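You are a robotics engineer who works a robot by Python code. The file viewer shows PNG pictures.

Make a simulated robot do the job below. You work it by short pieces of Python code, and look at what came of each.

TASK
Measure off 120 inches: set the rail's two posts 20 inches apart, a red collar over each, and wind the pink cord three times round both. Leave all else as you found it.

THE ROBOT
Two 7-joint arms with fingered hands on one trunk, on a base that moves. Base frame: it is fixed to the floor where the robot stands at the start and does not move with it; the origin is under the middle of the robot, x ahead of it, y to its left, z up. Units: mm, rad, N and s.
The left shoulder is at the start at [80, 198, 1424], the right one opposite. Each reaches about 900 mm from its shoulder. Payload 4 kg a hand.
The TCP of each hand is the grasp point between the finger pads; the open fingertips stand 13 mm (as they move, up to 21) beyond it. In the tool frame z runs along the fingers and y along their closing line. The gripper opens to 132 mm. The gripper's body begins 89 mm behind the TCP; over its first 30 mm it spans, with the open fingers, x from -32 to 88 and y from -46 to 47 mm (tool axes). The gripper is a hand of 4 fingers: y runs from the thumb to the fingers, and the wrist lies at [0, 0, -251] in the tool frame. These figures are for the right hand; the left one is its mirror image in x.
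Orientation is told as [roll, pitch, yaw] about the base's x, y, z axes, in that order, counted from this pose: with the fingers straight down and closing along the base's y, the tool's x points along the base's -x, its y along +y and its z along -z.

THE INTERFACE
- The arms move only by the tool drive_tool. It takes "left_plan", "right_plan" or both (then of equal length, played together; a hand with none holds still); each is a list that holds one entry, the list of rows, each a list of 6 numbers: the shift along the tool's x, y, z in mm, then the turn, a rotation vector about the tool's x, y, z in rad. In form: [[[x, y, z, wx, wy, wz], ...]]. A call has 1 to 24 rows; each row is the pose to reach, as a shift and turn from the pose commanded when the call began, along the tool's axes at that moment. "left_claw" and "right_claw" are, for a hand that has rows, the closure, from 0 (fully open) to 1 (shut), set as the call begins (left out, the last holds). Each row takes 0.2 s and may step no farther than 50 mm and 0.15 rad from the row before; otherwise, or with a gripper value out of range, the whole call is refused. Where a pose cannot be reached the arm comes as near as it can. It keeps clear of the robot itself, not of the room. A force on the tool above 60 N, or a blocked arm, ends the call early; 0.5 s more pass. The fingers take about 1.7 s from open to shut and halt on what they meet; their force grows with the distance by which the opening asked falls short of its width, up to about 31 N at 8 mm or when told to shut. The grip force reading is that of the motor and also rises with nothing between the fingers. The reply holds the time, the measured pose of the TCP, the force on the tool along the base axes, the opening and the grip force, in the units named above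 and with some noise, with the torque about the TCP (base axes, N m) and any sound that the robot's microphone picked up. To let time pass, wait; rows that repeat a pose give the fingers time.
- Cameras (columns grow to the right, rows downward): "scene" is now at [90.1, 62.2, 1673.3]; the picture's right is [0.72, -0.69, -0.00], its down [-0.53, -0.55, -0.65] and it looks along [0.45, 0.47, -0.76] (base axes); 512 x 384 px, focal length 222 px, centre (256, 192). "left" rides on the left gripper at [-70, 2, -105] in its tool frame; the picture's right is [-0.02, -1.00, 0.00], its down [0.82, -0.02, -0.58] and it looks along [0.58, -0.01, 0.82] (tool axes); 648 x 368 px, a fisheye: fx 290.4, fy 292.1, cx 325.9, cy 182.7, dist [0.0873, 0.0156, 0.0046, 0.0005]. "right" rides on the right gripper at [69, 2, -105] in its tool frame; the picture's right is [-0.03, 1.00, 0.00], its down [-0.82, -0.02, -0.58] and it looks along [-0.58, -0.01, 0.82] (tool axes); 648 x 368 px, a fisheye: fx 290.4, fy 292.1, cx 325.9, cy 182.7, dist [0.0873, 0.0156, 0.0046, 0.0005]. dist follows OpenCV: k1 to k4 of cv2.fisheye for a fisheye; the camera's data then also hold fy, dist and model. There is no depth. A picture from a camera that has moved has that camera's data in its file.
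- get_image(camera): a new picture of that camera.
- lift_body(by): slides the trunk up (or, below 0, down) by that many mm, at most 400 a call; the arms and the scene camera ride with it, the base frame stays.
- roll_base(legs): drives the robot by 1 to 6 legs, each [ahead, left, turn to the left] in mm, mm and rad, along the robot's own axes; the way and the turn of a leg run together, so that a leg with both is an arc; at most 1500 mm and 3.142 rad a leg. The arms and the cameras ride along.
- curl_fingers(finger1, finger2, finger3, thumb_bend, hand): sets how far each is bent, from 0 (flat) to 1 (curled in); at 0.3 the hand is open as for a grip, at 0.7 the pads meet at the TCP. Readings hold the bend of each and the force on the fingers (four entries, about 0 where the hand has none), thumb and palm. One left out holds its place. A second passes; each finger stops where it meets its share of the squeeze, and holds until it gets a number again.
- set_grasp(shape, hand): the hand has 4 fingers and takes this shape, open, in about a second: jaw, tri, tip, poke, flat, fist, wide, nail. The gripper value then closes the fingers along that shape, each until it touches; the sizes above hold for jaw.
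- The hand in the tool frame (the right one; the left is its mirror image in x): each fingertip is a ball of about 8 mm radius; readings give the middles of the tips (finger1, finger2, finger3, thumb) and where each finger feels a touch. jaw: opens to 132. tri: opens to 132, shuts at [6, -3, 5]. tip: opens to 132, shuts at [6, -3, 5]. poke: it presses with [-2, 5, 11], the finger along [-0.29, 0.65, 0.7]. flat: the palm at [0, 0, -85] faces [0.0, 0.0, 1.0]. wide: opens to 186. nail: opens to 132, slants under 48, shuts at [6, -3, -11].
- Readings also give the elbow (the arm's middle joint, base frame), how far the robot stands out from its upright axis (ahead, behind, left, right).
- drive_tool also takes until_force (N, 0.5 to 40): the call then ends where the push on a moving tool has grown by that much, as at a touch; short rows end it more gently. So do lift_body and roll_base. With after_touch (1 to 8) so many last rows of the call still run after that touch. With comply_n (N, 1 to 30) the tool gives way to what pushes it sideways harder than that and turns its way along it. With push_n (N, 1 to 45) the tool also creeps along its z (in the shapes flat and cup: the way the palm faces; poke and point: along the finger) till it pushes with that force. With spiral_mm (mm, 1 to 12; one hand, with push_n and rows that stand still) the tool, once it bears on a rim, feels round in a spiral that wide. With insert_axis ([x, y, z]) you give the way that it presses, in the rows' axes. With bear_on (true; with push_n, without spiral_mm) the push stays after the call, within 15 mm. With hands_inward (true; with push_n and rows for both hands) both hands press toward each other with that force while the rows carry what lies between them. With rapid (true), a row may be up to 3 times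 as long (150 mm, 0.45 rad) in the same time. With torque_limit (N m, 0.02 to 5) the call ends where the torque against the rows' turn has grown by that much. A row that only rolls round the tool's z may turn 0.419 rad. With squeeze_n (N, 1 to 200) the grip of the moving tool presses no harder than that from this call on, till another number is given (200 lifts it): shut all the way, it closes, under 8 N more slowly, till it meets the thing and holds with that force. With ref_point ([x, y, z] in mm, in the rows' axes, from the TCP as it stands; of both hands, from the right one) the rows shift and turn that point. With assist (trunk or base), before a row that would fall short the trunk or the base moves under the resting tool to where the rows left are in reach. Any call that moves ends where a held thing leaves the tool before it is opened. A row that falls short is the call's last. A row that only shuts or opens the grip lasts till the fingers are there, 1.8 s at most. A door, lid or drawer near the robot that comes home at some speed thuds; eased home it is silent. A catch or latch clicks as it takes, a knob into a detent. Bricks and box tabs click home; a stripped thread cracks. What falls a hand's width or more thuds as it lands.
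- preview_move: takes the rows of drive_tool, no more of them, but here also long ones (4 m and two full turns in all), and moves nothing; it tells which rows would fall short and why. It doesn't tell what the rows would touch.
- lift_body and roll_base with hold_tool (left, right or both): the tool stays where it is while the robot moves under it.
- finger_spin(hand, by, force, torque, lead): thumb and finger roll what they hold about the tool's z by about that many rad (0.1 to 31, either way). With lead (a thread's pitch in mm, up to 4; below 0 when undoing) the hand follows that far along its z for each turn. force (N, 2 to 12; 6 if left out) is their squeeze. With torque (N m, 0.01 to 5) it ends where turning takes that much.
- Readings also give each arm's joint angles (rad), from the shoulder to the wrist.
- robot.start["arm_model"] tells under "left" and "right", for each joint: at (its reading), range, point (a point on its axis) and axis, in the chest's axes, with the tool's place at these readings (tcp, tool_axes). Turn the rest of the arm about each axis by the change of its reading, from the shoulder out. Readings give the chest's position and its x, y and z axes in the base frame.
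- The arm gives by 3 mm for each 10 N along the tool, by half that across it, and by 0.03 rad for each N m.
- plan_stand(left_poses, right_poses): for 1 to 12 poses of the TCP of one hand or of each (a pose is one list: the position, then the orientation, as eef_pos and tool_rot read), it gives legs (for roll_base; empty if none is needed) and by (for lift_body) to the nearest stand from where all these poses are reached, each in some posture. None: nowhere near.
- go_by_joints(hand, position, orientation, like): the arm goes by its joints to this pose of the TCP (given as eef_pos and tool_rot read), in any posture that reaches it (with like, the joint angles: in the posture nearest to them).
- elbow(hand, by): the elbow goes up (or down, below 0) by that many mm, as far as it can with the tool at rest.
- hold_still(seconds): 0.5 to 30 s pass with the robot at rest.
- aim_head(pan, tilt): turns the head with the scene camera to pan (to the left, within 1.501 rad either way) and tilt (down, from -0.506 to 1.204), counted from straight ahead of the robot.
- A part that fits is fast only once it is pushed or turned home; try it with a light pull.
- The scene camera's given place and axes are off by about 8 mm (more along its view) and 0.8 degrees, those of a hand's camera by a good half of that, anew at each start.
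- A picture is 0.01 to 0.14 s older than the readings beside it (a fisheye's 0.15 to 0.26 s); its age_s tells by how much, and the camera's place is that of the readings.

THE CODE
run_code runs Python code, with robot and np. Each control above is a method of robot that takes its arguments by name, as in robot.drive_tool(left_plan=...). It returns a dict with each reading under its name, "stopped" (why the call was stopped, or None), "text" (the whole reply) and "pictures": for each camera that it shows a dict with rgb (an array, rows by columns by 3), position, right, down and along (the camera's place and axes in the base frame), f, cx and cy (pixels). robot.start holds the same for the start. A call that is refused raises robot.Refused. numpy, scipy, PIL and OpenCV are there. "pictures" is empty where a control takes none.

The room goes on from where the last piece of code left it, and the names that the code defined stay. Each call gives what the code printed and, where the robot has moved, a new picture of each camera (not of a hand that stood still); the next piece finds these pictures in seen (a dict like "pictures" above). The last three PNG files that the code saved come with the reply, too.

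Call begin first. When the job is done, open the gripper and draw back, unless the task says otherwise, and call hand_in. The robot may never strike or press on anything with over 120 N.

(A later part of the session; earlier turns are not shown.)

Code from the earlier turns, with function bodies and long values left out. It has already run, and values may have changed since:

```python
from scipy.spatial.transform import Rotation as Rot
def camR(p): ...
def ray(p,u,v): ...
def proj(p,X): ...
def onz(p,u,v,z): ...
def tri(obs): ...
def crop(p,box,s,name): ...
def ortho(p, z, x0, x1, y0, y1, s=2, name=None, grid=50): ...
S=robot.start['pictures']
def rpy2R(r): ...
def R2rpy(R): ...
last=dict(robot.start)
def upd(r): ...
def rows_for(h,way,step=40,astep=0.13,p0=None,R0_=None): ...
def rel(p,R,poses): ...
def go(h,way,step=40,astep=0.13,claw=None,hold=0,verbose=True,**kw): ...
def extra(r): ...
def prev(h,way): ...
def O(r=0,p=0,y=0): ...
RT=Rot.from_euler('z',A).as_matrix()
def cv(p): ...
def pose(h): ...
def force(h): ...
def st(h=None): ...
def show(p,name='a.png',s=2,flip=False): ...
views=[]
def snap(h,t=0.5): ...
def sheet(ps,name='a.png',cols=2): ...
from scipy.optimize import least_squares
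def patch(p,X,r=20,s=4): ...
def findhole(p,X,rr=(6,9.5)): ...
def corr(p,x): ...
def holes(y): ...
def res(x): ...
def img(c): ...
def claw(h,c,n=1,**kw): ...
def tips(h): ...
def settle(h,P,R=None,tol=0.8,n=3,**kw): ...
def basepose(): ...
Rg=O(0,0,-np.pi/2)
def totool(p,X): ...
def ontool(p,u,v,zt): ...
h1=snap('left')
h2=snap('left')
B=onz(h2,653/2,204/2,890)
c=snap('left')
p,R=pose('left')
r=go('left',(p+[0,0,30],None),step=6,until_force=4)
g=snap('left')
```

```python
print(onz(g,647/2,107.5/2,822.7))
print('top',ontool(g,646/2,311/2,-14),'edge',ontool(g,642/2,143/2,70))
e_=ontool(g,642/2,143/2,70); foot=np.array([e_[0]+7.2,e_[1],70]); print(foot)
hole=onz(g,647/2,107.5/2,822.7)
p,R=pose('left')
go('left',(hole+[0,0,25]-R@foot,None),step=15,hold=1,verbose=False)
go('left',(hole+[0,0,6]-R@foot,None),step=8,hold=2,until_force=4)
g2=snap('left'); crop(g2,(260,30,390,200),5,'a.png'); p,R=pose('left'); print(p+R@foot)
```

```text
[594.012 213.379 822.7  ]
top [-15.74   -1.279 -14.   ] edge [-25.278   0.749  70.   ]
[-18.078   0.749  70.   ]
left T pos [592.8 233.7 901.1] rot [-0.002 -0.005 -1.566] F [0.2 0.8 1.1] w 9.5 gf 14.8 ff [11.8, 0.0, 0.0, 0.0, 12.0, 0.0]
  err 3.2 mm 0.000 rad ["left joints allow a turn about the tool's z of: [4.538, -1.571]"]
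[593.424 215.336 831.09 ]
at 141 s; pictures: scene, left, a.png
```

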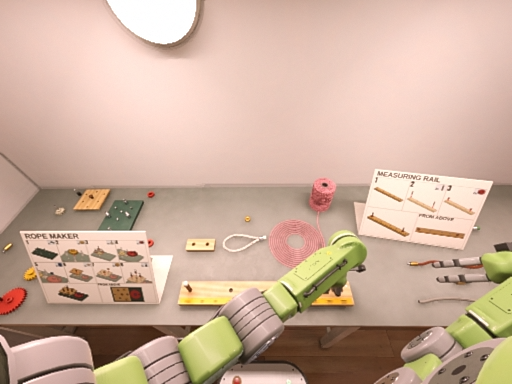

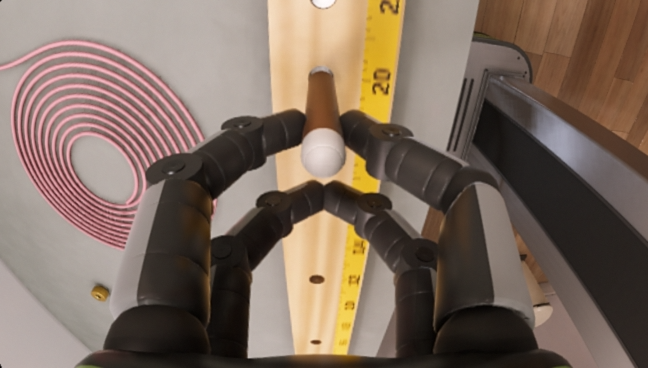

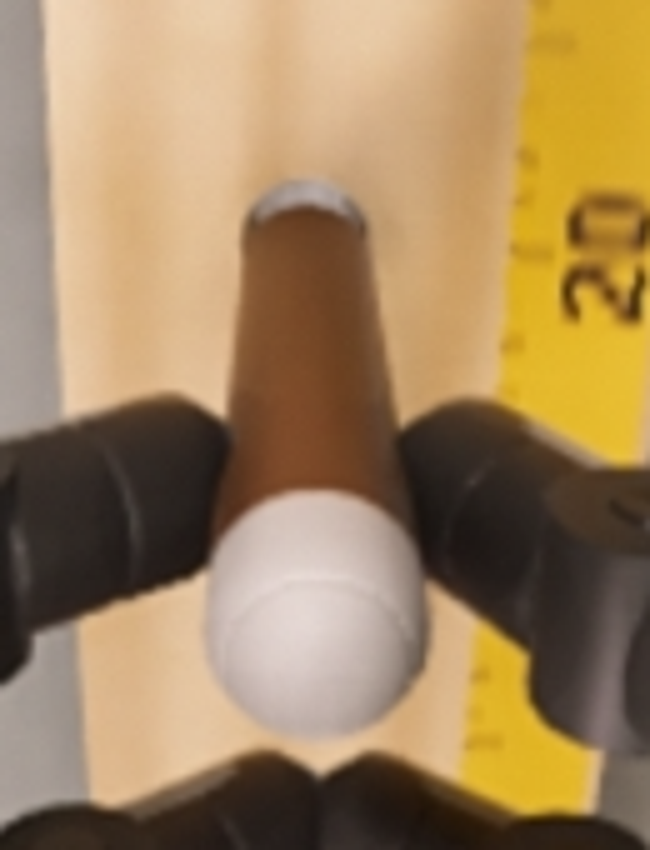

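```python
p,R=pose('left')
r=go('left',[(p+[0,-1.5,-3],None),(p+[0,-1.5,-34],None)],step=3,until_force=3)
g3=snap('left'); st('left'); crop(g3,(260,30,390,200),5,'a.png'); p,R=pose('left'); print(p+R@foot)
```

```text
left T pos [592.4 228.7 895.4] rot [-0.003 -0.005 -1.566] F [-1.   1.  -0.2] w 9.6 gf 15.3 ff [12.7, 0.0, 0.0, 0.0, 13.0, 0.0]
STOPPED stopped in row 5 (left hand): the force on the tool changed by as much as was asked; the commanded pose now lies on the row's line, as far along as the tool got
  err 28.6 mm 0.001 rad ["left joints allow a turn about the tool's z of: [4.538, -1.571]", "stopped in row 5 (left hand): the force on the tool changed by as much as was asked; the commanded pose now lies on the row's line, as far along as the tool got"]
left T pos [593.4 230.9 895.8] rot [-0.002 -0.005 -1.566] F [-0.5  0.7 -0.6] w 9.6 gf 15.4 ff [12.7, 0.1, 0.1, 0.0, 12.7, 0.0]
[594.121 212.465 825.89 ]
at 143 s; pictures: scene, left, a.png
```

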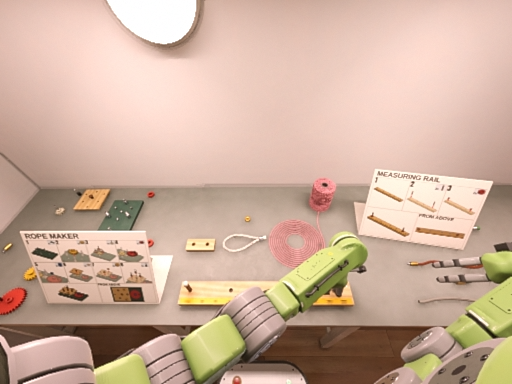

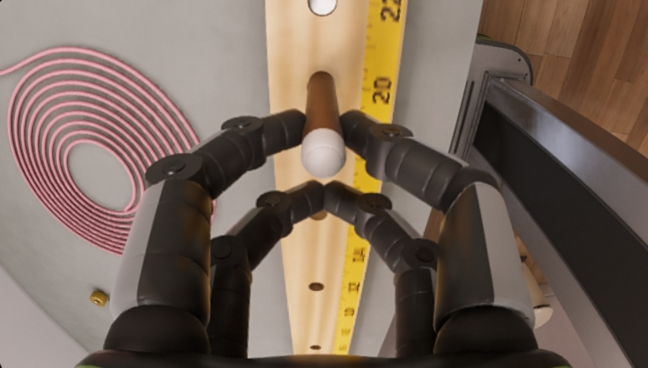

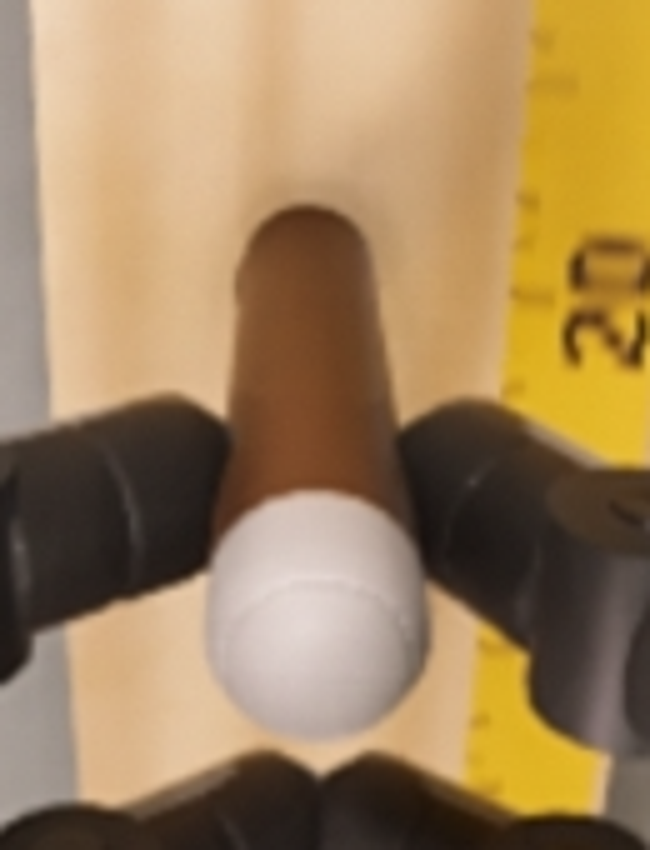

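```python
p,R=pose('left')
go('left',(p+[0.8,1.8,0],None),hold=1)
r=upd(robot.drive_tool(left_plan=[[[0]*6]*4],push_n=6,spiral_mm=4)); st('left'); print(extra(r), last['left_fingertips'])
g4=snap('left'); st('left'); crop(g4,(260,30,390,200),5,'a.png')
```

```text
left T pos [591.6 231.6 894.5] rot [-0.002 -0.007 -1.566] F [-0.7 -0.4  1.1] w 9.6 gf 14.4 ff [12.5, 0.1, 0.0, 0.0, 13.0, 0.1]
  err 3.1 mm 0.002 rad ["left joints allow a turn about the tool's z of: [4.538, -1.571]"]
left T pos [593.6 231.9 875.1] rot [ 0.001  0.006 -1.562] F [-0.1  0.2  1.8] w 9.5 gf 15.1 ff [12.4, 0.0, 0.0, 0.1, 12.4, 0.1]
STOPPED stopped in row 4 (left hand): it sank and bears again, or is held from two sides; the commanded pose is now the measured one
["left joints allow a turn about the tool's z of: [4.538, -1.571]", 'the left tool went since the first touch: [0.9, 0.4, -19.4]', 'stopped in row 4 (left hand): it sank and bears again, or is held from two sides; the commanded pose is now the measured one'] [[-17.8, 12.6, 4.3], [18.0, 3.6, 5.7], [17.3, -6.8, 4.0], [-18.8, -11.9, 3.9]]
left T pos [593.2 232.1 875. ] rot [ 0.001  0.006 -1.562] F [0.2 1.  2.3] w 9.5 gf 15.0 ff [12.4, 0.0, 0.1, 0.0, 12.4, 0.0]
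at 149 s; pictures: scene, left, a.png
```

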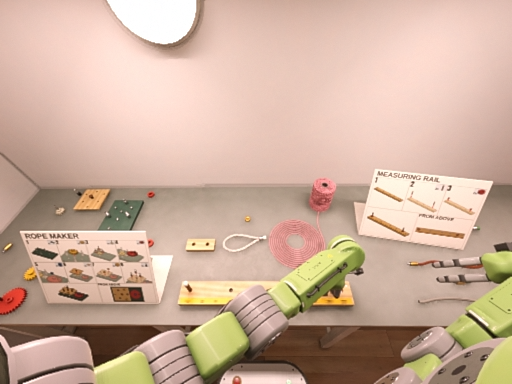

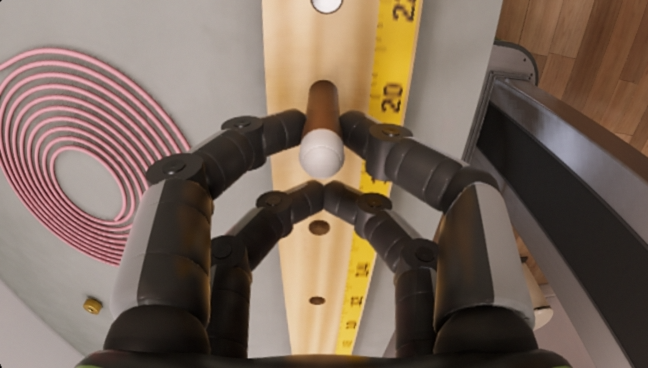

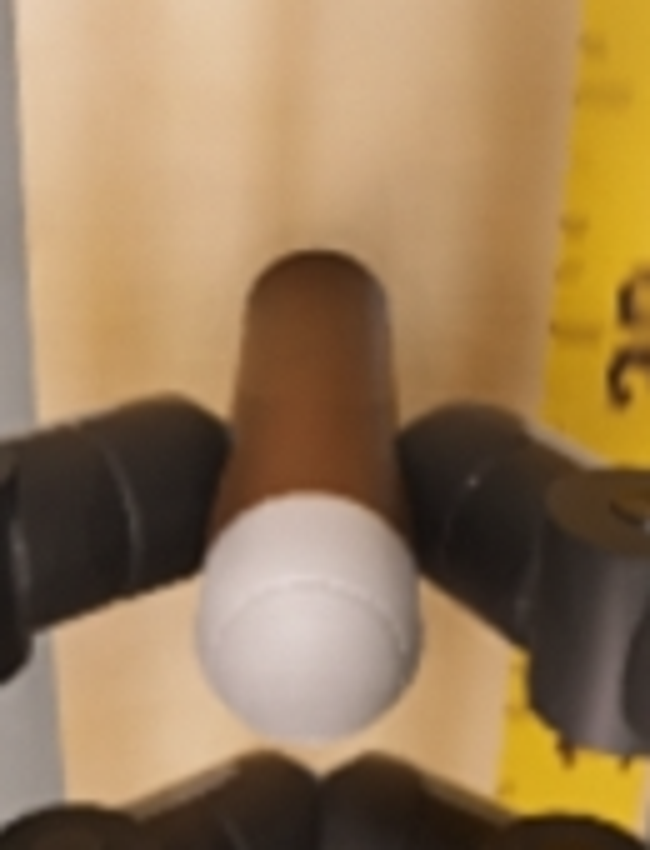

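```python
r=upd(robot.drive_tool(left_plan=[[[0]*6]*6],push_n=8)); st('left'); print(extra(r))
p,R=pose('left')
r=go('left',(p+[0,0,7],None),step=1.5,until_force=14,hold=3)
g5=snap('left'); st('left'); crop(g5,(260,30,390,200),5,'a.png')
```

```text
left T pos [594.8 229.4 875. ] rot [ 0.001  0.    -1.562] F [-1.1  1.3  7.3] w 9.6 gf 14.9 ff [13.0, 0.0, 0.1, 0.1, 13.4, 0.0]
["left joints allow a turn about the tool's z of: [4.538, -1.571]"]
left T pos [594.2 231.4 877.1] rot [ 0.     0.007 -1.563] F [-0.3  0.1 -0.7] w 9.5 gf 15.1 ff [12.1, 0.0, 0.0, 0.1, 12.0, 0.0]
  err 5.3 mm 0.007 rad ["left joints allow a turn about the tool's z of: [4.538, -1.571]"]
left T pos [594.2 231.5 877.1] rot [ 0.     0.007 -1.563] F [-0.8 -0.1 -0.2] w 9.5 gf 15.2 ff [12.1, 0.1, 0.0, 0.0, 12.0, 0.0]
at 153 s; pictures: scene, a.png
```

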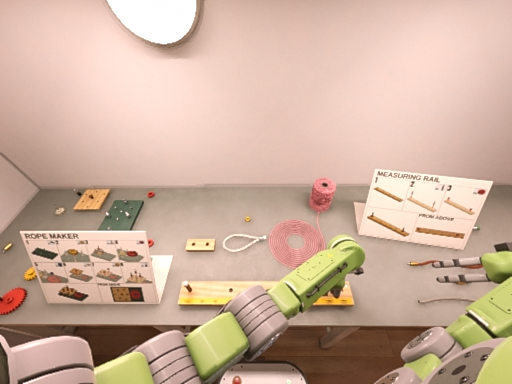

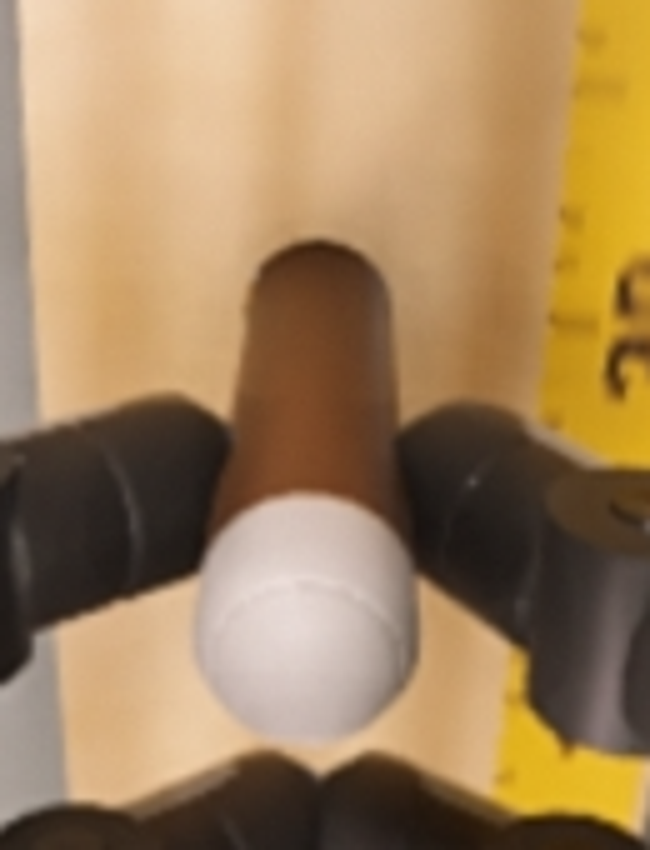

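```python
p,R=pose('left')
r=go('left',(p+[0,0,-5],None),step=1.5,until_force=3)
claw('left',0.68,n=3); st('left')
p,R=pose('left')
go('left',(p+[0,0,70],None),step=15,verbose=False)
h3=snap('left'); show(h3)
go('left',([620,420,1000],O(0,0,-np.pi)),verbose=False)
h4=snap('left'); show(h4,'b.png')
def tbpose(P,R): return [*map(float,RT@np.array(P,float)),*map(float,R2rpy(RT@R))]
print(robot.plan_stand(left_poses=[tbpose([805,975,815],Rg)])['text'])
print(robot.plan_stand(left_poses=[tbpose([1099,1047,815],Rg)])['text'])
```

```text
left T pos [594.5 231.3 875.2] rot [ 0.     0.007 -1.563] F [-0.3  0.5  0.9] w 9.4 gf 14.8 ff [12.2, 0.0, 0.0, 0.0, 12.3, 0.0]
STOPPED stopped in row 4 (left hand): the force on the tool changed by as much as was asked; the commanded pose now lies on the row's line, as far along as the tool got
  err 3.1 mm 0.000 rad ["left joints allow a turn about the tool's z of: [4.538, -1.571]", "stopped in row 4 (left hand): the force on the tool changed by as much as was asked; the commanded pose now lies on the row's line, as far along as the tool got"]
left T pos [593.7 233.1 876.9] rot [ 0.     0.007 -1.563] F [-0.4 -0.2 -0.1] w 41.9 gf 0.0 ff [0.0, 0.0, 0.0, 0.0, 0.0, 0.0]
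legs: [[150.0, 75.0, 0.0]]
by: -100.0
legs: [[300.0, 75.0, 0.0]]
by: -300.0
at 161 s; pictures: scene, left, a.png, b.png
```

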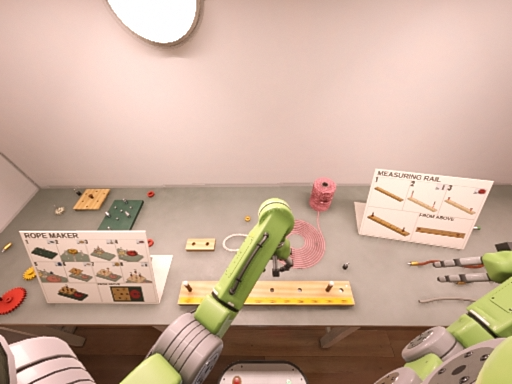

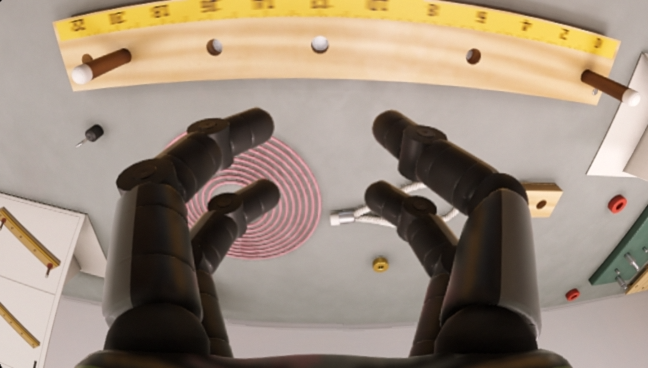

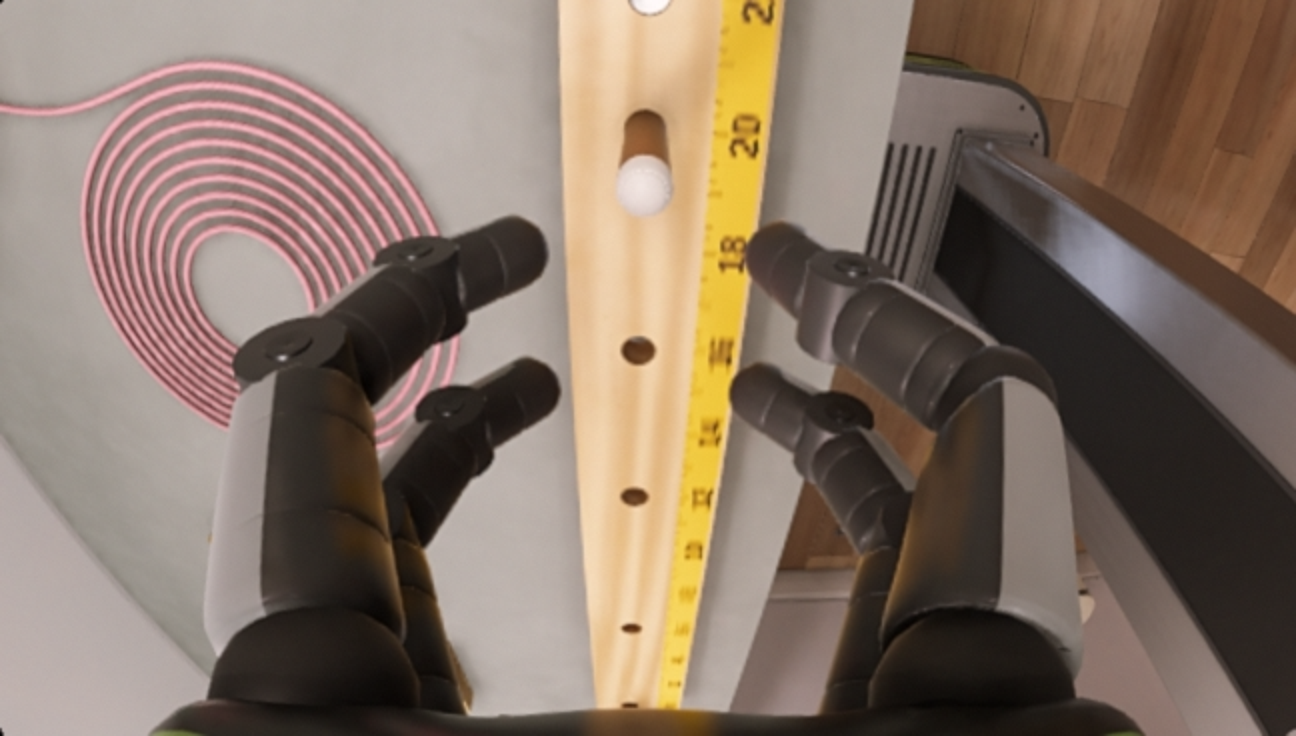

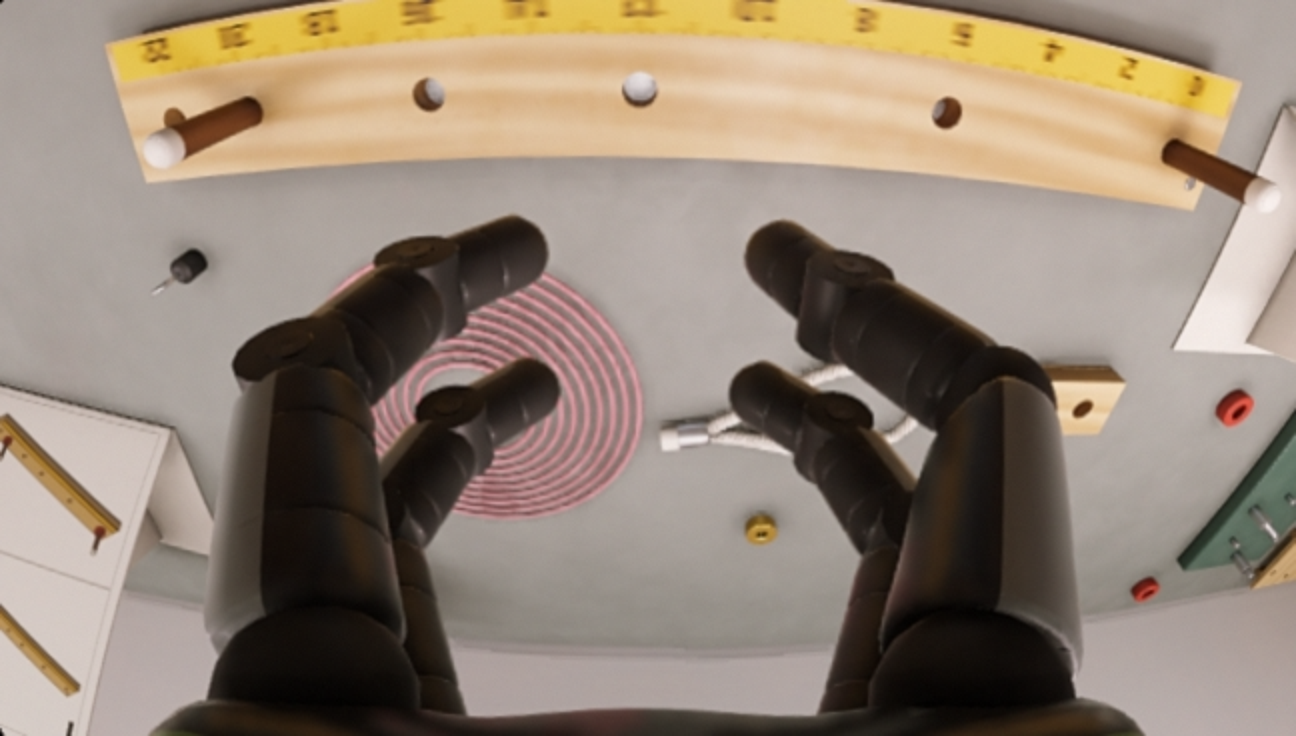

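```python
go('left',[([680,450,1030],O(0,0,-1.5)),([700,450,1050],O(0,0.45,0))],verbose=True)
k1=snap('left'); show(k1,'a.png')
go('left',[([680,620,1050],O(0,0.45,0.4))],verbose=True)
k2=snap('left'); show(k2,'b.png')
```

```text
left T pos [ 699.9  447.5 1047.8] rot [-0.015  0.428 -0.09 ] F [ 0.1 -0.  -0.1] w 41.9 gf 0.0 ff [0.1, 0.0, 0.1, 0.0, 0.0, 0.0]
  err 3.3 mm 0.088 rad ['left hand out of reach, approached as far as the arm can: row 1 (row 1: joint 4, 7 at its end (1 is at the shoulder); short by 3.0 mm and 0.087 rad)', "left joints allow a turn about the tool's z of: [6.109, 0.0]"]
left T pos [ 700.1  456.  1048.9] rot [-0.027  0.428 -0.086] F [-0.1  0.6  0.2] w 41.9 gf 0.1 ff [0.1, 0.1, 0.0, 0.0, 0.0, 0.0]
  err 165.2 mm 0.476 rad ['left hand out of reach, approached as far as the arm can: row 1 (row 1: joint 4, 7 at its end (1 is at the shoulder); short by 28.0 mm and 0.087 rad)', "left joints allow a turn about the tool's z of: [6.109, 0.0]"]
at 169 s; pictures: scene, left, a.png, b.png
```

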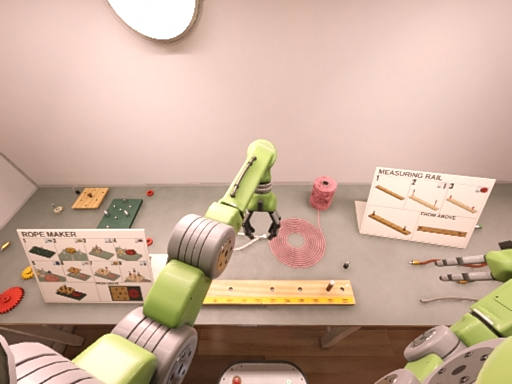

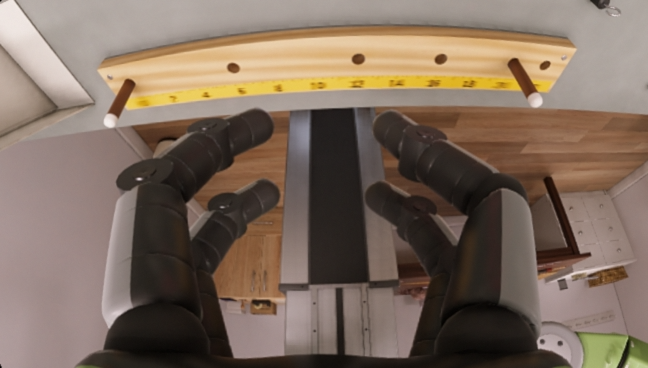

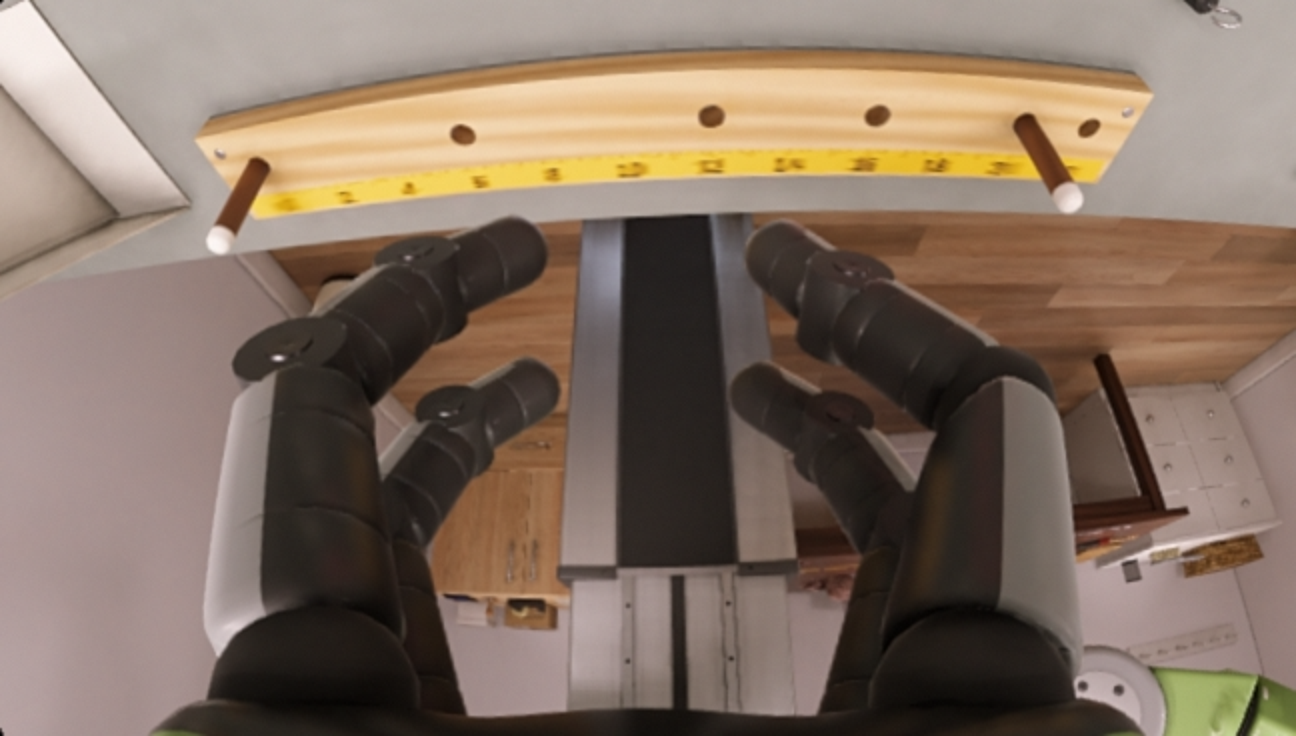

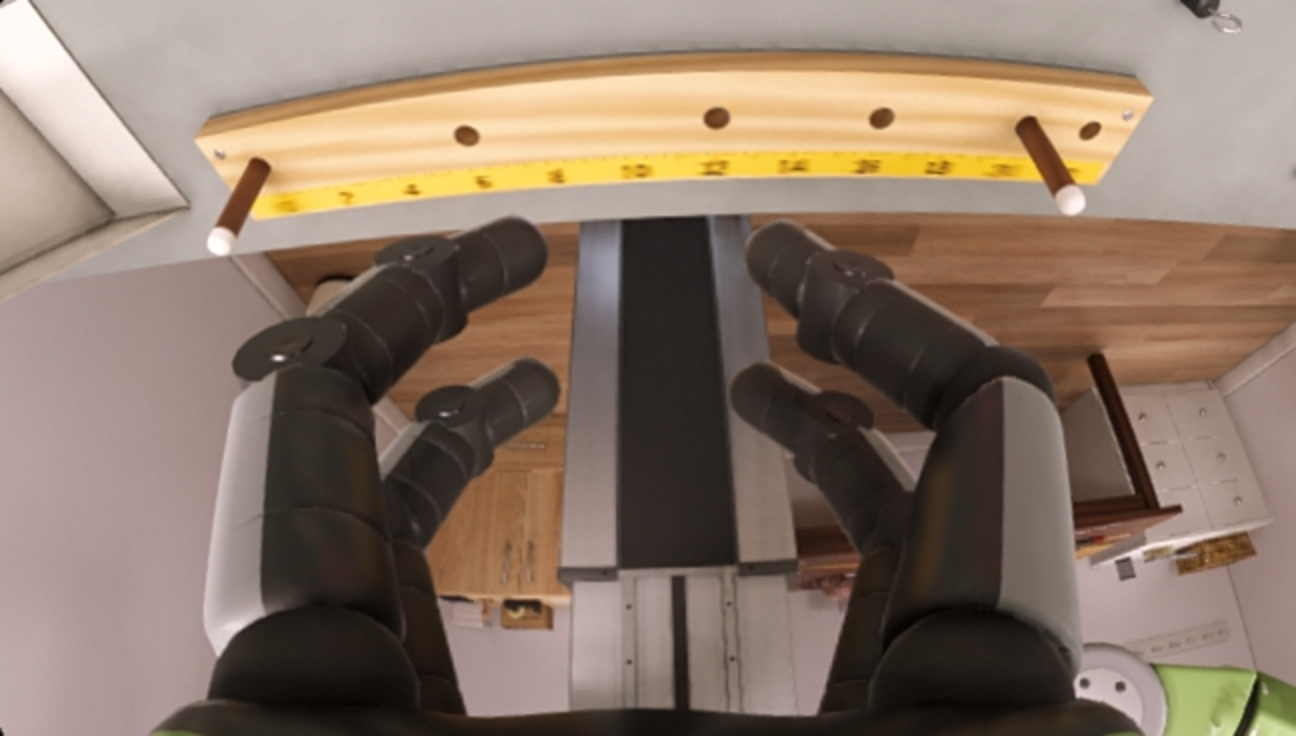

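```python
print('col foot', tri([(cv(S['left']),399,139),(views[4],310,209),(views[3],318,219)]))
for u_ in (100,130,160): 
    d=ray(k1,560/2,567/2); P1=k1['position']+d*(u_-k1['position'][0])/d[0]
    d=ray(k1,797/2,561/2); P2=k1['position']+d*(u_-k1['position'][0])/d[0]
    print(u_,P1,P2)
print('table edge',onz(k1,660/2,216/2,804),onz(k1,330/2,237/2,804))
AM=robot.start['arm_model']
def fk(h,q=None):
    m=AM[h]; q=np.array(last[h+'_joint angles'] if q is None else q)
    Rr=np.eye(3); t=np.zeros(3); pts=[]; axs=[]
    for i in range(7):
        pt=Rr@np.array(m['point'][i])+t; ax=Rr@np.array(m['axis'][i]); pts.append(pt); axs.append(ax)
        Q=Rot.from_rotvec(ax/np.linalg.norm(ax)*(q[i]-m['at'][i])).as_matrix()
        Rr=Q@Rr; t=Q@(t-pt)+pt
    pts.append(Rr@np.array(m['tcp'])+t)
    C=np.array(last['chest axes']).T; c0=np.array(last['chest position'])
    return (np.array(pts)@C.T+c0)@RT, RT.T@C@Rr@np.array(m['tool_axes']).T
print(fk('left')[0], pose('left')[0], RT.T@last['left_elbow'])
print(fk('right')[0])
for k in AM['left']['range']: print(k)
print(last['left_joint angles'])
```

```text
col foot (array([506.93 , 446.506, 961.06 ]), [array([-500.1, -305.4]), array([175.7,  79.8]), array([ 46.7, 136.7])])
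100 [100.    594.397 983.995] [100.    307.061 984.527]
130 [130.    587.803 989.591] [130.    312.677 990.1  ]
160 [160.    581.208 995.186] [160.    318.292 995.673]
table edge [490.202 450.144 804.   ] [497.704 721.119 804.   ]
[[ 285.004  648.264 1516.822]
 [ 284.902  648.519 1416.722]
 [ 360.76   619.825 1269.744]
 [ 517.509  559.702 1306.323]
 [ 609.409  524.612 1272.228]
 [ 803.108  450.46  1276.465]
 [ 774.18   451.293 1212.728]
 [ 699.058  453.413 1047.737]] [ 699.607  455.814 1048.4  ] [ 518.126  564.46  1305.7  ]
[[ 285.631  253.248 1515.829]
 [ 285.536  253.497 1415.729]
 [ 279.402  264.587 1248.278]
 [ 353.684  130.961 1170.077]
 [ 402.323   43.449 1198.395]
 [ 483.831 -103.14  1320.567]
 [ 504.586 -102.851 1253.714]
 [ 558.505 -102.069 1080.615]]
[-1.8675, 1.8675]
[-1.15192, 2.16421]
[-0.45379, 1.65806]
[0.03491, 2.56563]
[-2.86234, 2.86234]
[-2.86234, 2.86234]
[-3.00197, 3.00197]
[-0.367, 0.506, 1.07, 0.017, 1.255, -2.646, 2.991]
at 169 s; pictures: none, as the robot has not moved
```

```python
cardpts=np.array([[548+(710-548)*t,v,803+(1055-803)*t] for t in np.linspace(0,1,20) for v in np.arange(815,1230,10)])
def clear(h='left'):
    P=fk(h)[0]; out=[]
    for i in range(1,7):
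        seg=P[i]+np.linspace(0,1,20)[:,None]*(P[i+1]-P[i])
        out.append(np.linalg.norm(seg[:,None]-cardpts[None],axis=2).min())
    return np.round(out)
go('left',[([640,500,1030],O(0,0,-np.pi/2))],verbose=False)
r=upd(robot.roll_base(legs=[[150,-40,0]])); print(basepose(),r['stopped']); st()
prev('left',[([805,760,1030],O(0,0,-np.pi/2)),([805,957,1000],O(0,0,-np.pi/2)),([805,957,820],O(0,0,-np.pi/2))])
prev('left',[([805,760,1030],O(0,0,-np.pi/2)),([805,957,1000],O(0,0,0)),([805,957,820],O(0,0,0))])
print(clear())
```

```text
[354.979 417.493   0.001] None
left T pos [ 793.9  459.9 1026.8] rot [ 0.006  0.003 -1.564] F [ 0.8 -0.7 -0.4] w 41.9 gf 0.0 ff [0.0, 0.0, 0.0, 0.1, 0.0, 0.0]
right T pos [ 711.5 -140.  1079.7] rot [ 0.005 -0.298  0.002] F [ 0.6 -0.9 -0.5] w 131.7 gf 0.0 ff [0.0, 0.1, 0.1, 0.1, 0.0, 0.0]
every row is in reach
left fingertips at the last pose, as now bent (base frame): [[651.0, 1073.0, 815.0], [645.0, 1108.0, 815.0], [588.0, 1098.0, 814.0], [595.0, 1061.0, 814.0]]
every row is in reach
left fingertips at the last pose, as now bent (base frame): [[632.0, 1117.0, 814.0], [597.0, 1110.0, 814.0], [607.0, 1053.0, 814.0], [644.0, 1060.0, 815.0]]
[435. 338. 330. 331. 398. 366.]
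at 174 s; pictures: scene, right, left
```

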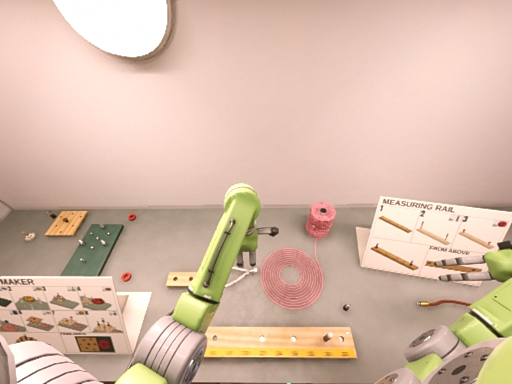

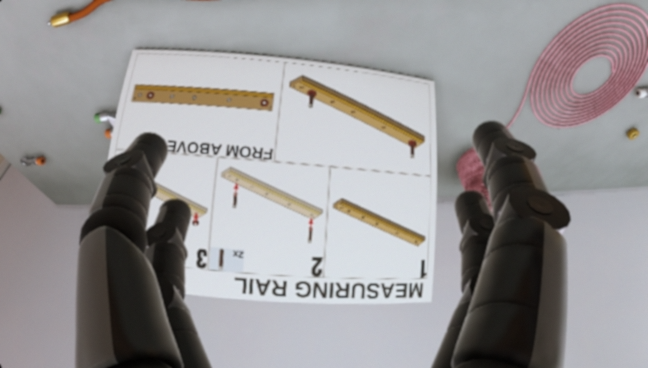

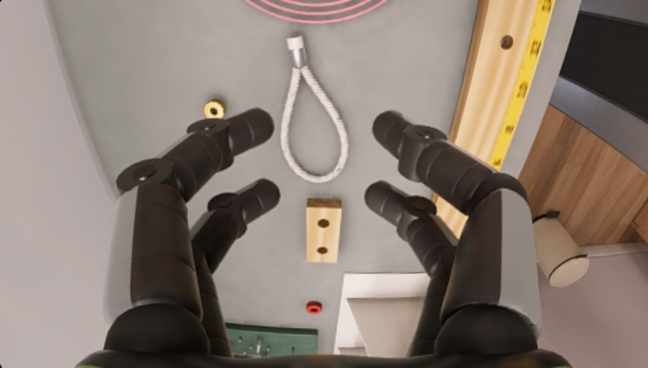

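```python
aim=upd(robot.aim_head(pan=0.45,tilt=0.9))
go('left',([860,750,1010],O(0,0,-np.pi/2)),verbose=False); print(clear())
go('left',([860,900,980],O(0,0,-np.pi/2)),verbose=False); print(clear())
m1=snap('left'); show(m1,'a.png')
go('left',([830,957,960],O(0,0,-0.3)),verbose=True); print(clear()); print(fk('left')[0])
m2=snap('left'); show(m2,'b.png')
```

```text
[402. 244. 184. 183. 212. 163.]
[355. 192. 130. 130. 183. 149.]
left T pos [830.2 960.  959.2] rot [ 0.    -0.001 -0.294] F [-0.4 -0.3 -0.4] w 41.9 gf 0.2 ff [0.0, 0.1, 0.0, 0.1, 0.1, 0.1]
  err 3.1 mm 0.006 rad ["left joints allow a turn about the tool's z of: [4.363, -1.745]"]
[350. 196. 132. 132. 148. 120.]
[[ 435.785  611.316 1509.439]
 [ 435.701  611.409 1409.339]
 [ 473.931  645.256 1249.428]
 [ 598.504  754.595 1204.167]
 [ 674.976  821.766 1182.285]
 [ 829.353  957.18  1211.696]
 [ 829.572  957.466 1141.697]
 [ 830.113  957.99   960.398]]
at 183 s; pictures: scene, left, a.png, b.png
```

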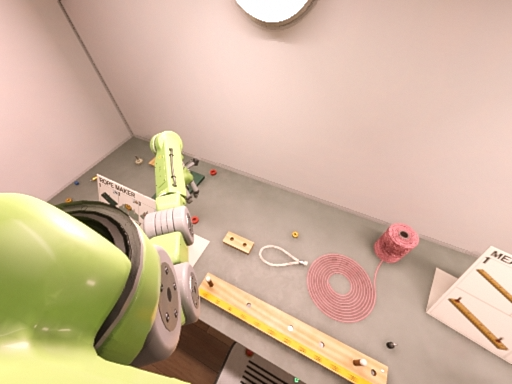

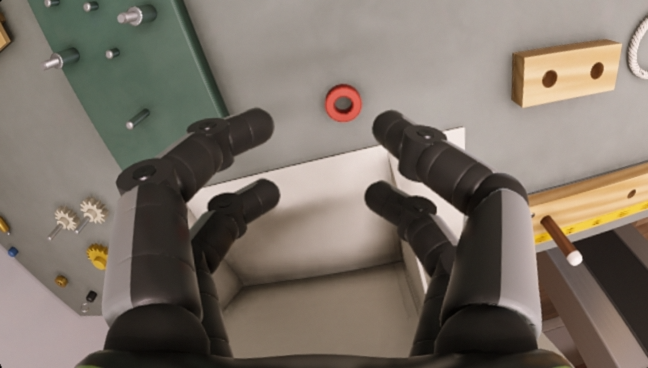

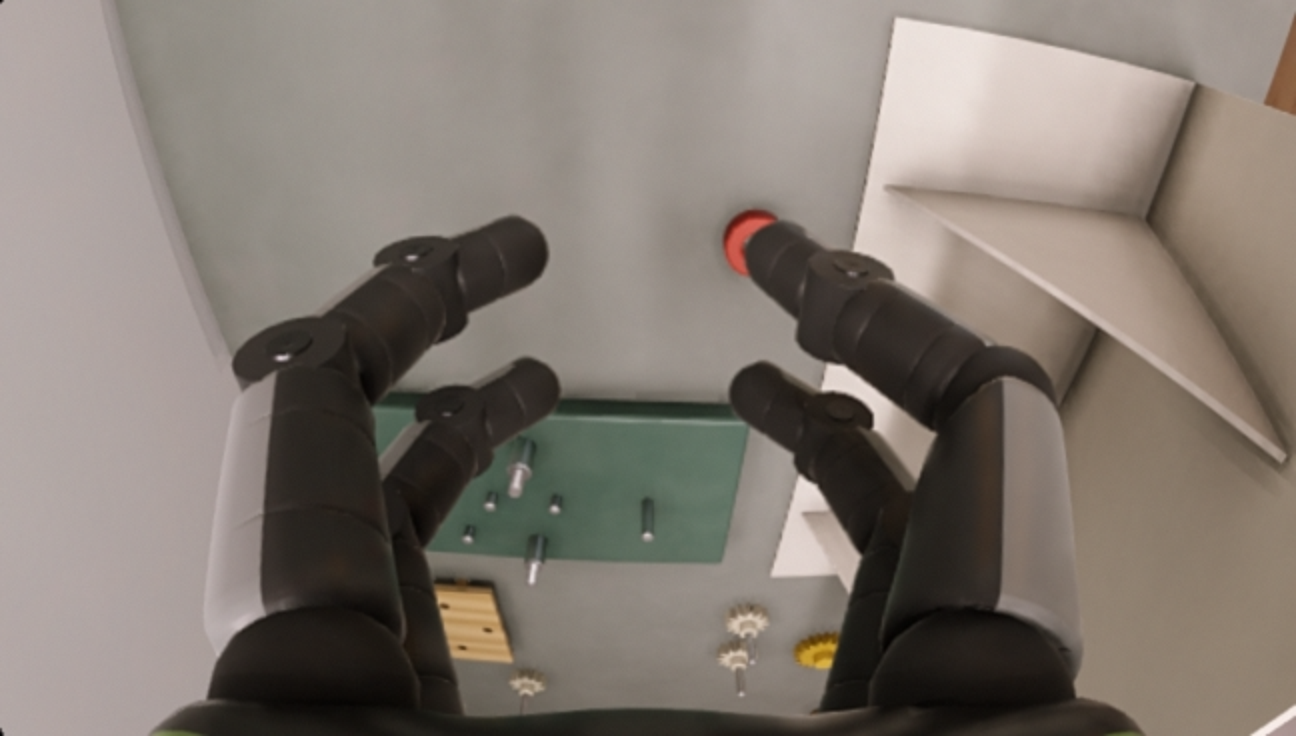

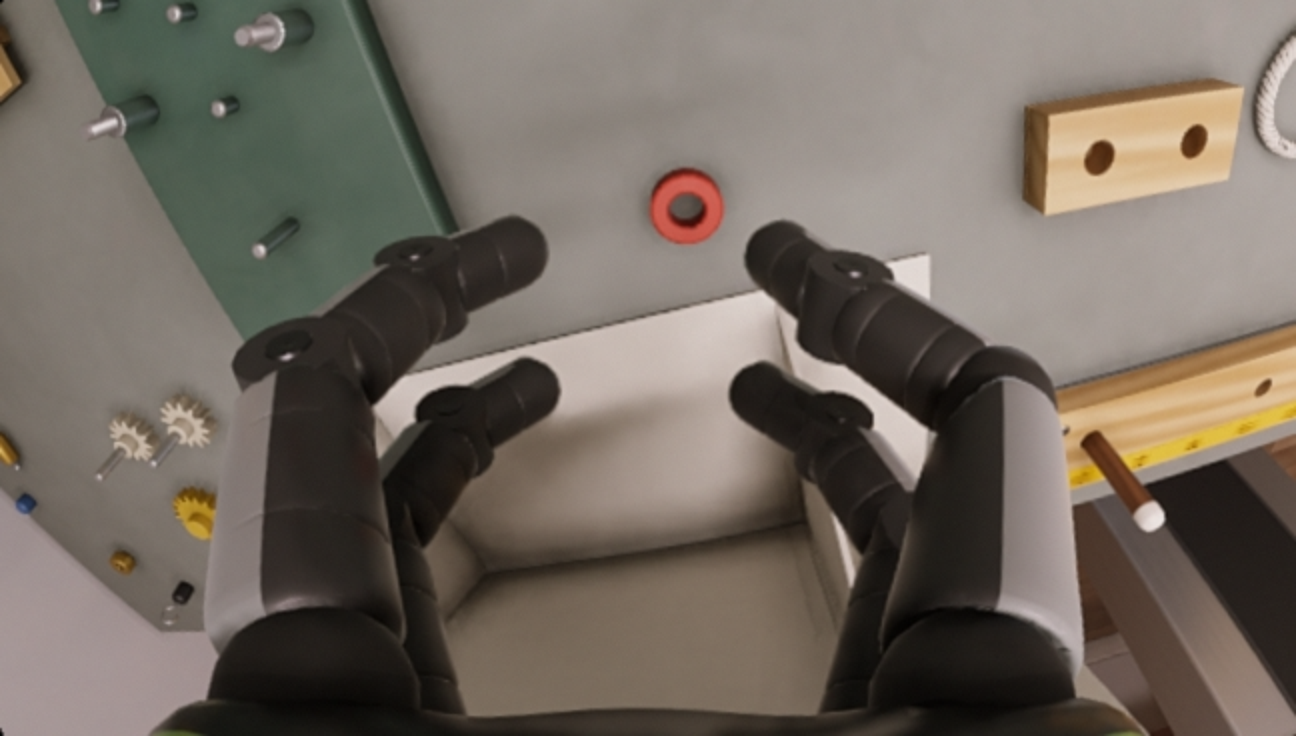

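```python
C1=onz(m2,687/2,208/2,816); print(C1, onz(m2,650/2,208/2,816),onz(m2,724/2,208/2,816),onz(m2,669/2,208/2,816),onz(m2,705/2,208/2,816))
print('green plate',onz(m1,748/2,420/2,820),onz(m1,400/2,410/2,820),'wall',onz(m1,225/2,345/2,803),onz(m1,120/2,20/2,803))
r=upd(robot.elbow(hand='left',by=120)); print(extra(r)); print(fk('left')[0]); print(clear()); st('left')
Rc=O(0,0,-0.3)
for z in (930,900,870):
    go('left',([C1[0],C1[1],z],Rc),step=15,verbose=False); c_=clear(); print(z,c_,fk('left')[0][3])
    if c_.min()<95: break
m3=snap('left'); show(m3)
```

```text
[804.397 946.367 816.   ] [808.745 962.388 816.   ] [800.168 930.23  816.   ] [806.496 954.17  816.   ] [802.326 938.537 816.   ]
green plate [ 796.727 1055.308  820.   ] [1010.966 1052.492  820.   ] wall [1137.848 1016.605  803.   ] [1135.25  814.61  803.  ]
['left hand out of reach, approached as far as the arm can: row 1']
[[ 433.656  611.906 1533.339]
 [ 433.572  612.    1433.239]
 [ 471.321  645.424 1273.125]
 [ 600.433  758.687 1268.216]
 [ 671.812  821.419 1225.693]
 [ 827.388  957.943 1211.853]
 [ 827.544  958.207 1141.853]
 [ 827.95   958.676  960.554]]
[365. 246. 175. 167. 146. 118.]
left T pos [830.3 960.2 959.1] rot [ 0.    -0.001 -0.296] F [ 0.1 -0.6  0. ] w 41.9 gf 0.0 ff [0.0, 0.0, 0.1, 0.0, 0.0, 0.0]
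930 [380. 237. 154. 135. 109.  93.] [ 578.518  741.8   1237.914]
at 186 s; pictures: scene, left, a.png
```

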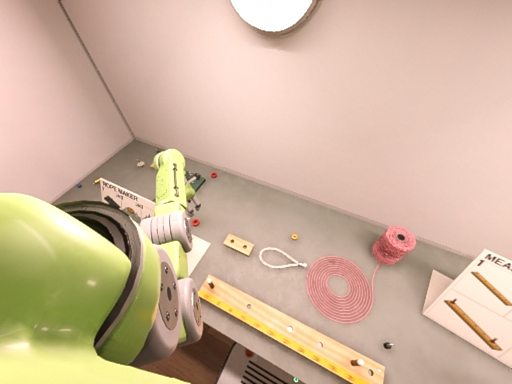

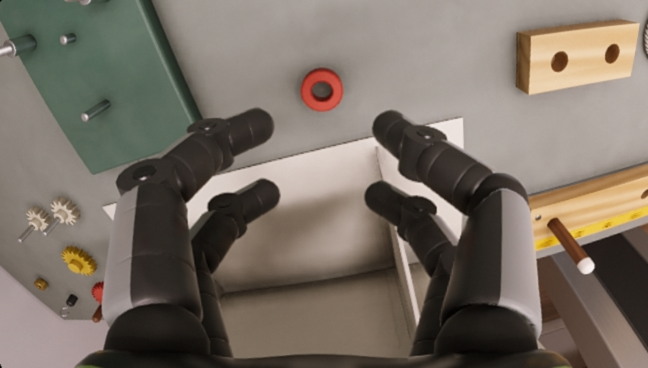

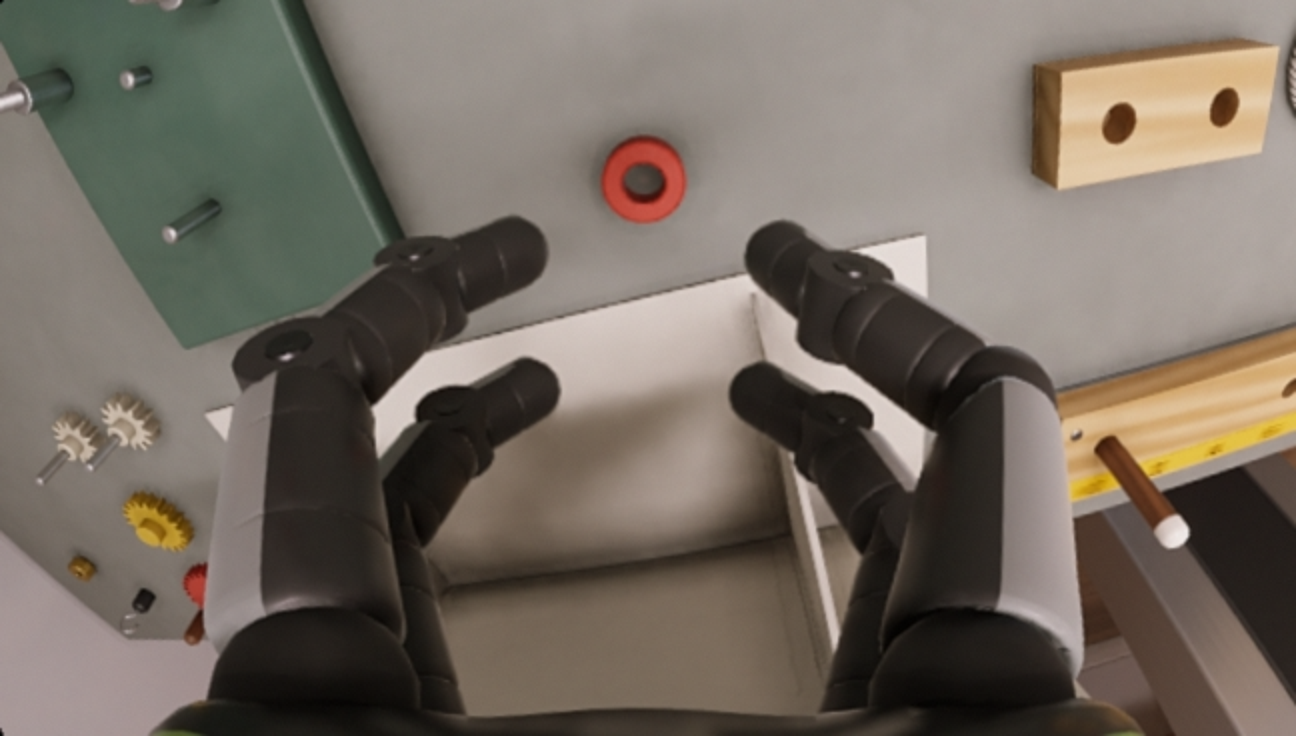

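```python
from scipy.optimize import minimize
def clearq(q,h='left'):
    P=fk(h,q)[0]; out=[]
    for i in range(1,7):
        seg=P[i]+np.linspace(0,1,12)[:,None]*(P[i+1]-P[i])
        out.append(np.linalg.norm(seg[:,None]-cardpts[None],axis=2).min())
    return np.array(out)
def ik(h,P,R,j4=None,q0=None):
    q0=np.array(last[h+'_joint angles'] if q0 is None else q0); rg=np.array(AM[h]['range']); q0=np.clip(q0,rg[:,0]+1e-3,rg[:,1]-1e-3)
    def f(q):
        pts,Rq=fk(h,q); e=list(pts[-1]-P)+list(300*Rot.from_matrix(R.T@Rq).as_rotvec())
        if j4 is not None: e.append(20*(q[3]-j4))
        return e
    s=least_squares(f,q0,bounds=(rg[:,0],rg[:,1])); return s.x,np.linalg.norm(s.fun[:6])
print(last['left_joint angles'])
for z in (900,870,840,817):
  for j4 in (0.04,0.3,0.6):
    q,e=ik('left',np.array([802,945,z]),Rc,j4); print(z,q.round(2),round(e,1),clearq(q).round())
```

```text
[0.735, 0.143, 1.068, 0.295, 0.572, -1.817, 1.112]
900 [ 0.74  0.21  1.09  0.04  0.48 -1.6   1.01] 0.0 [372. 243. 155. 119.  96.  92.]
900 [ 0.74  0.18  0.96  0.3   0.53 -1.73  1.06] 0.0 [376. 226. 138. 111.  96.  92.]
900 [ 0.74  0.21  0.73  0.6   0.6  -1.87  1.13] 0.0 [373. 207. 119. 100.  96.  92.]
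870 [ 0.74  0.27  0.96  0.04  0.44 -1.51  0.97] 0.0 [366. 231. 139.  97.  92.  92.]
870 [ 0.74  0.24  0.83  0.3   0.49 -1.64  1.03] 0.0 [369. 215. 123.  88.  92.  92.]
870 [ 0.74  0.27  0.61  0.6   0.55 -1.78  1.08] 0.0 [366. 199. 106.  78.  92.  92.]
840 [ 0.74  0.35  0.81  0.04  0.41 -1.41  0.94] 0.0 [358. 218. 123.  76.  92.  98.]
840 [ 0.74  0.31  0.68  0.3   0.45 -1.54  0.99] 0.0 [362. 203. 108.  67.  92.  98.]
840 [ 0.74  0.34  0.45  0.6   0.51 -1.67  1.04] 0.0 [359. 190.  94.  57.  92.  98.]
817 [ 0.74  0.43  0.66  0.04  0.38 -1.33  0.91] 0.0 [352. 208. 112.  61.  92. 108.]
817 [ 0.74  0.39  0.55  0.3   0.42 -1.46  0.96] 0.0 [355. 194.  97.  52.  92. 108.]
817 [ 0.74  0.42  0.31  0.6   0.47 -1.59  1.  ] 0.0 [352. 182.  85.  42.  92. 108.]
at 186 s; pictures: none, as the robot has not moved
```

```python
C1=onz(m3,644/2,182/2,816); print(C1)
near=np.array([-18,0,5.])
for th,ps in [(0.3,-0.8),(0.4,-0.8),(0.4,-1.2),(0.5,-1.0)]:
    R_=O(0,th,ps); P_=np.array([C1[0],C1[1],812])-R_@near
    for j4 in (0.04,0.6):
        q,e=ik('left',P_,R_,j4); print(th,ps,q.round(2),round(e,1),clearq(q).round())
```

```text
[805.404 946.394 816.   ]
0.3 -0.8 [ 0.62  0.54  0.51  0.04  0.07 -1.37  0.68] 0.0 [344. 201. 105.  79. 132. 136.]
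0.3 -0.8 [ 0.62  0.53  0.16  0.6   0.18 -1.62  0.71] 0.0 [345. 174.  73.  51. 132. 136.]
0.4 -0.8 [ 0.57  0.63  0.38  0.04 -0.03 -1.39  0.78] 0.0 [341. 200. 105.  86. 147. 149.]
0.4 -0.8 [ 0.57  0.63  0.03  0.6   0.09 -1.63  0.79] 0.0 [341. 171.  74.  57. 147. 149.]
0.4 -1.2 [ 0.57  0.32  0.75  0.04 -0.1  -1.27  0.36] 0.0 [360. 209. 107.  64. 124. 132.]
0.4 -1.2 [ 0.57  0.32  0.4   0.6   0.02 -1.49  0.35] 0.0 [361. 190.  87.  41. 124. 132.]
0.5 -1.0 [ 0.52  0.52  0.5   0.04 -0.17 -1.36  0.69] 0.0 [346. 200. 104.  78. 150. 153.]
0.5 -1.0 [ 0.52  0.51  0.15  0.6  -0.05 -1.58  0.66] 0.0 [347. 177.  80.  55. 150. 153.]
at 186 s; pictures: none, as the robot has not moved
```

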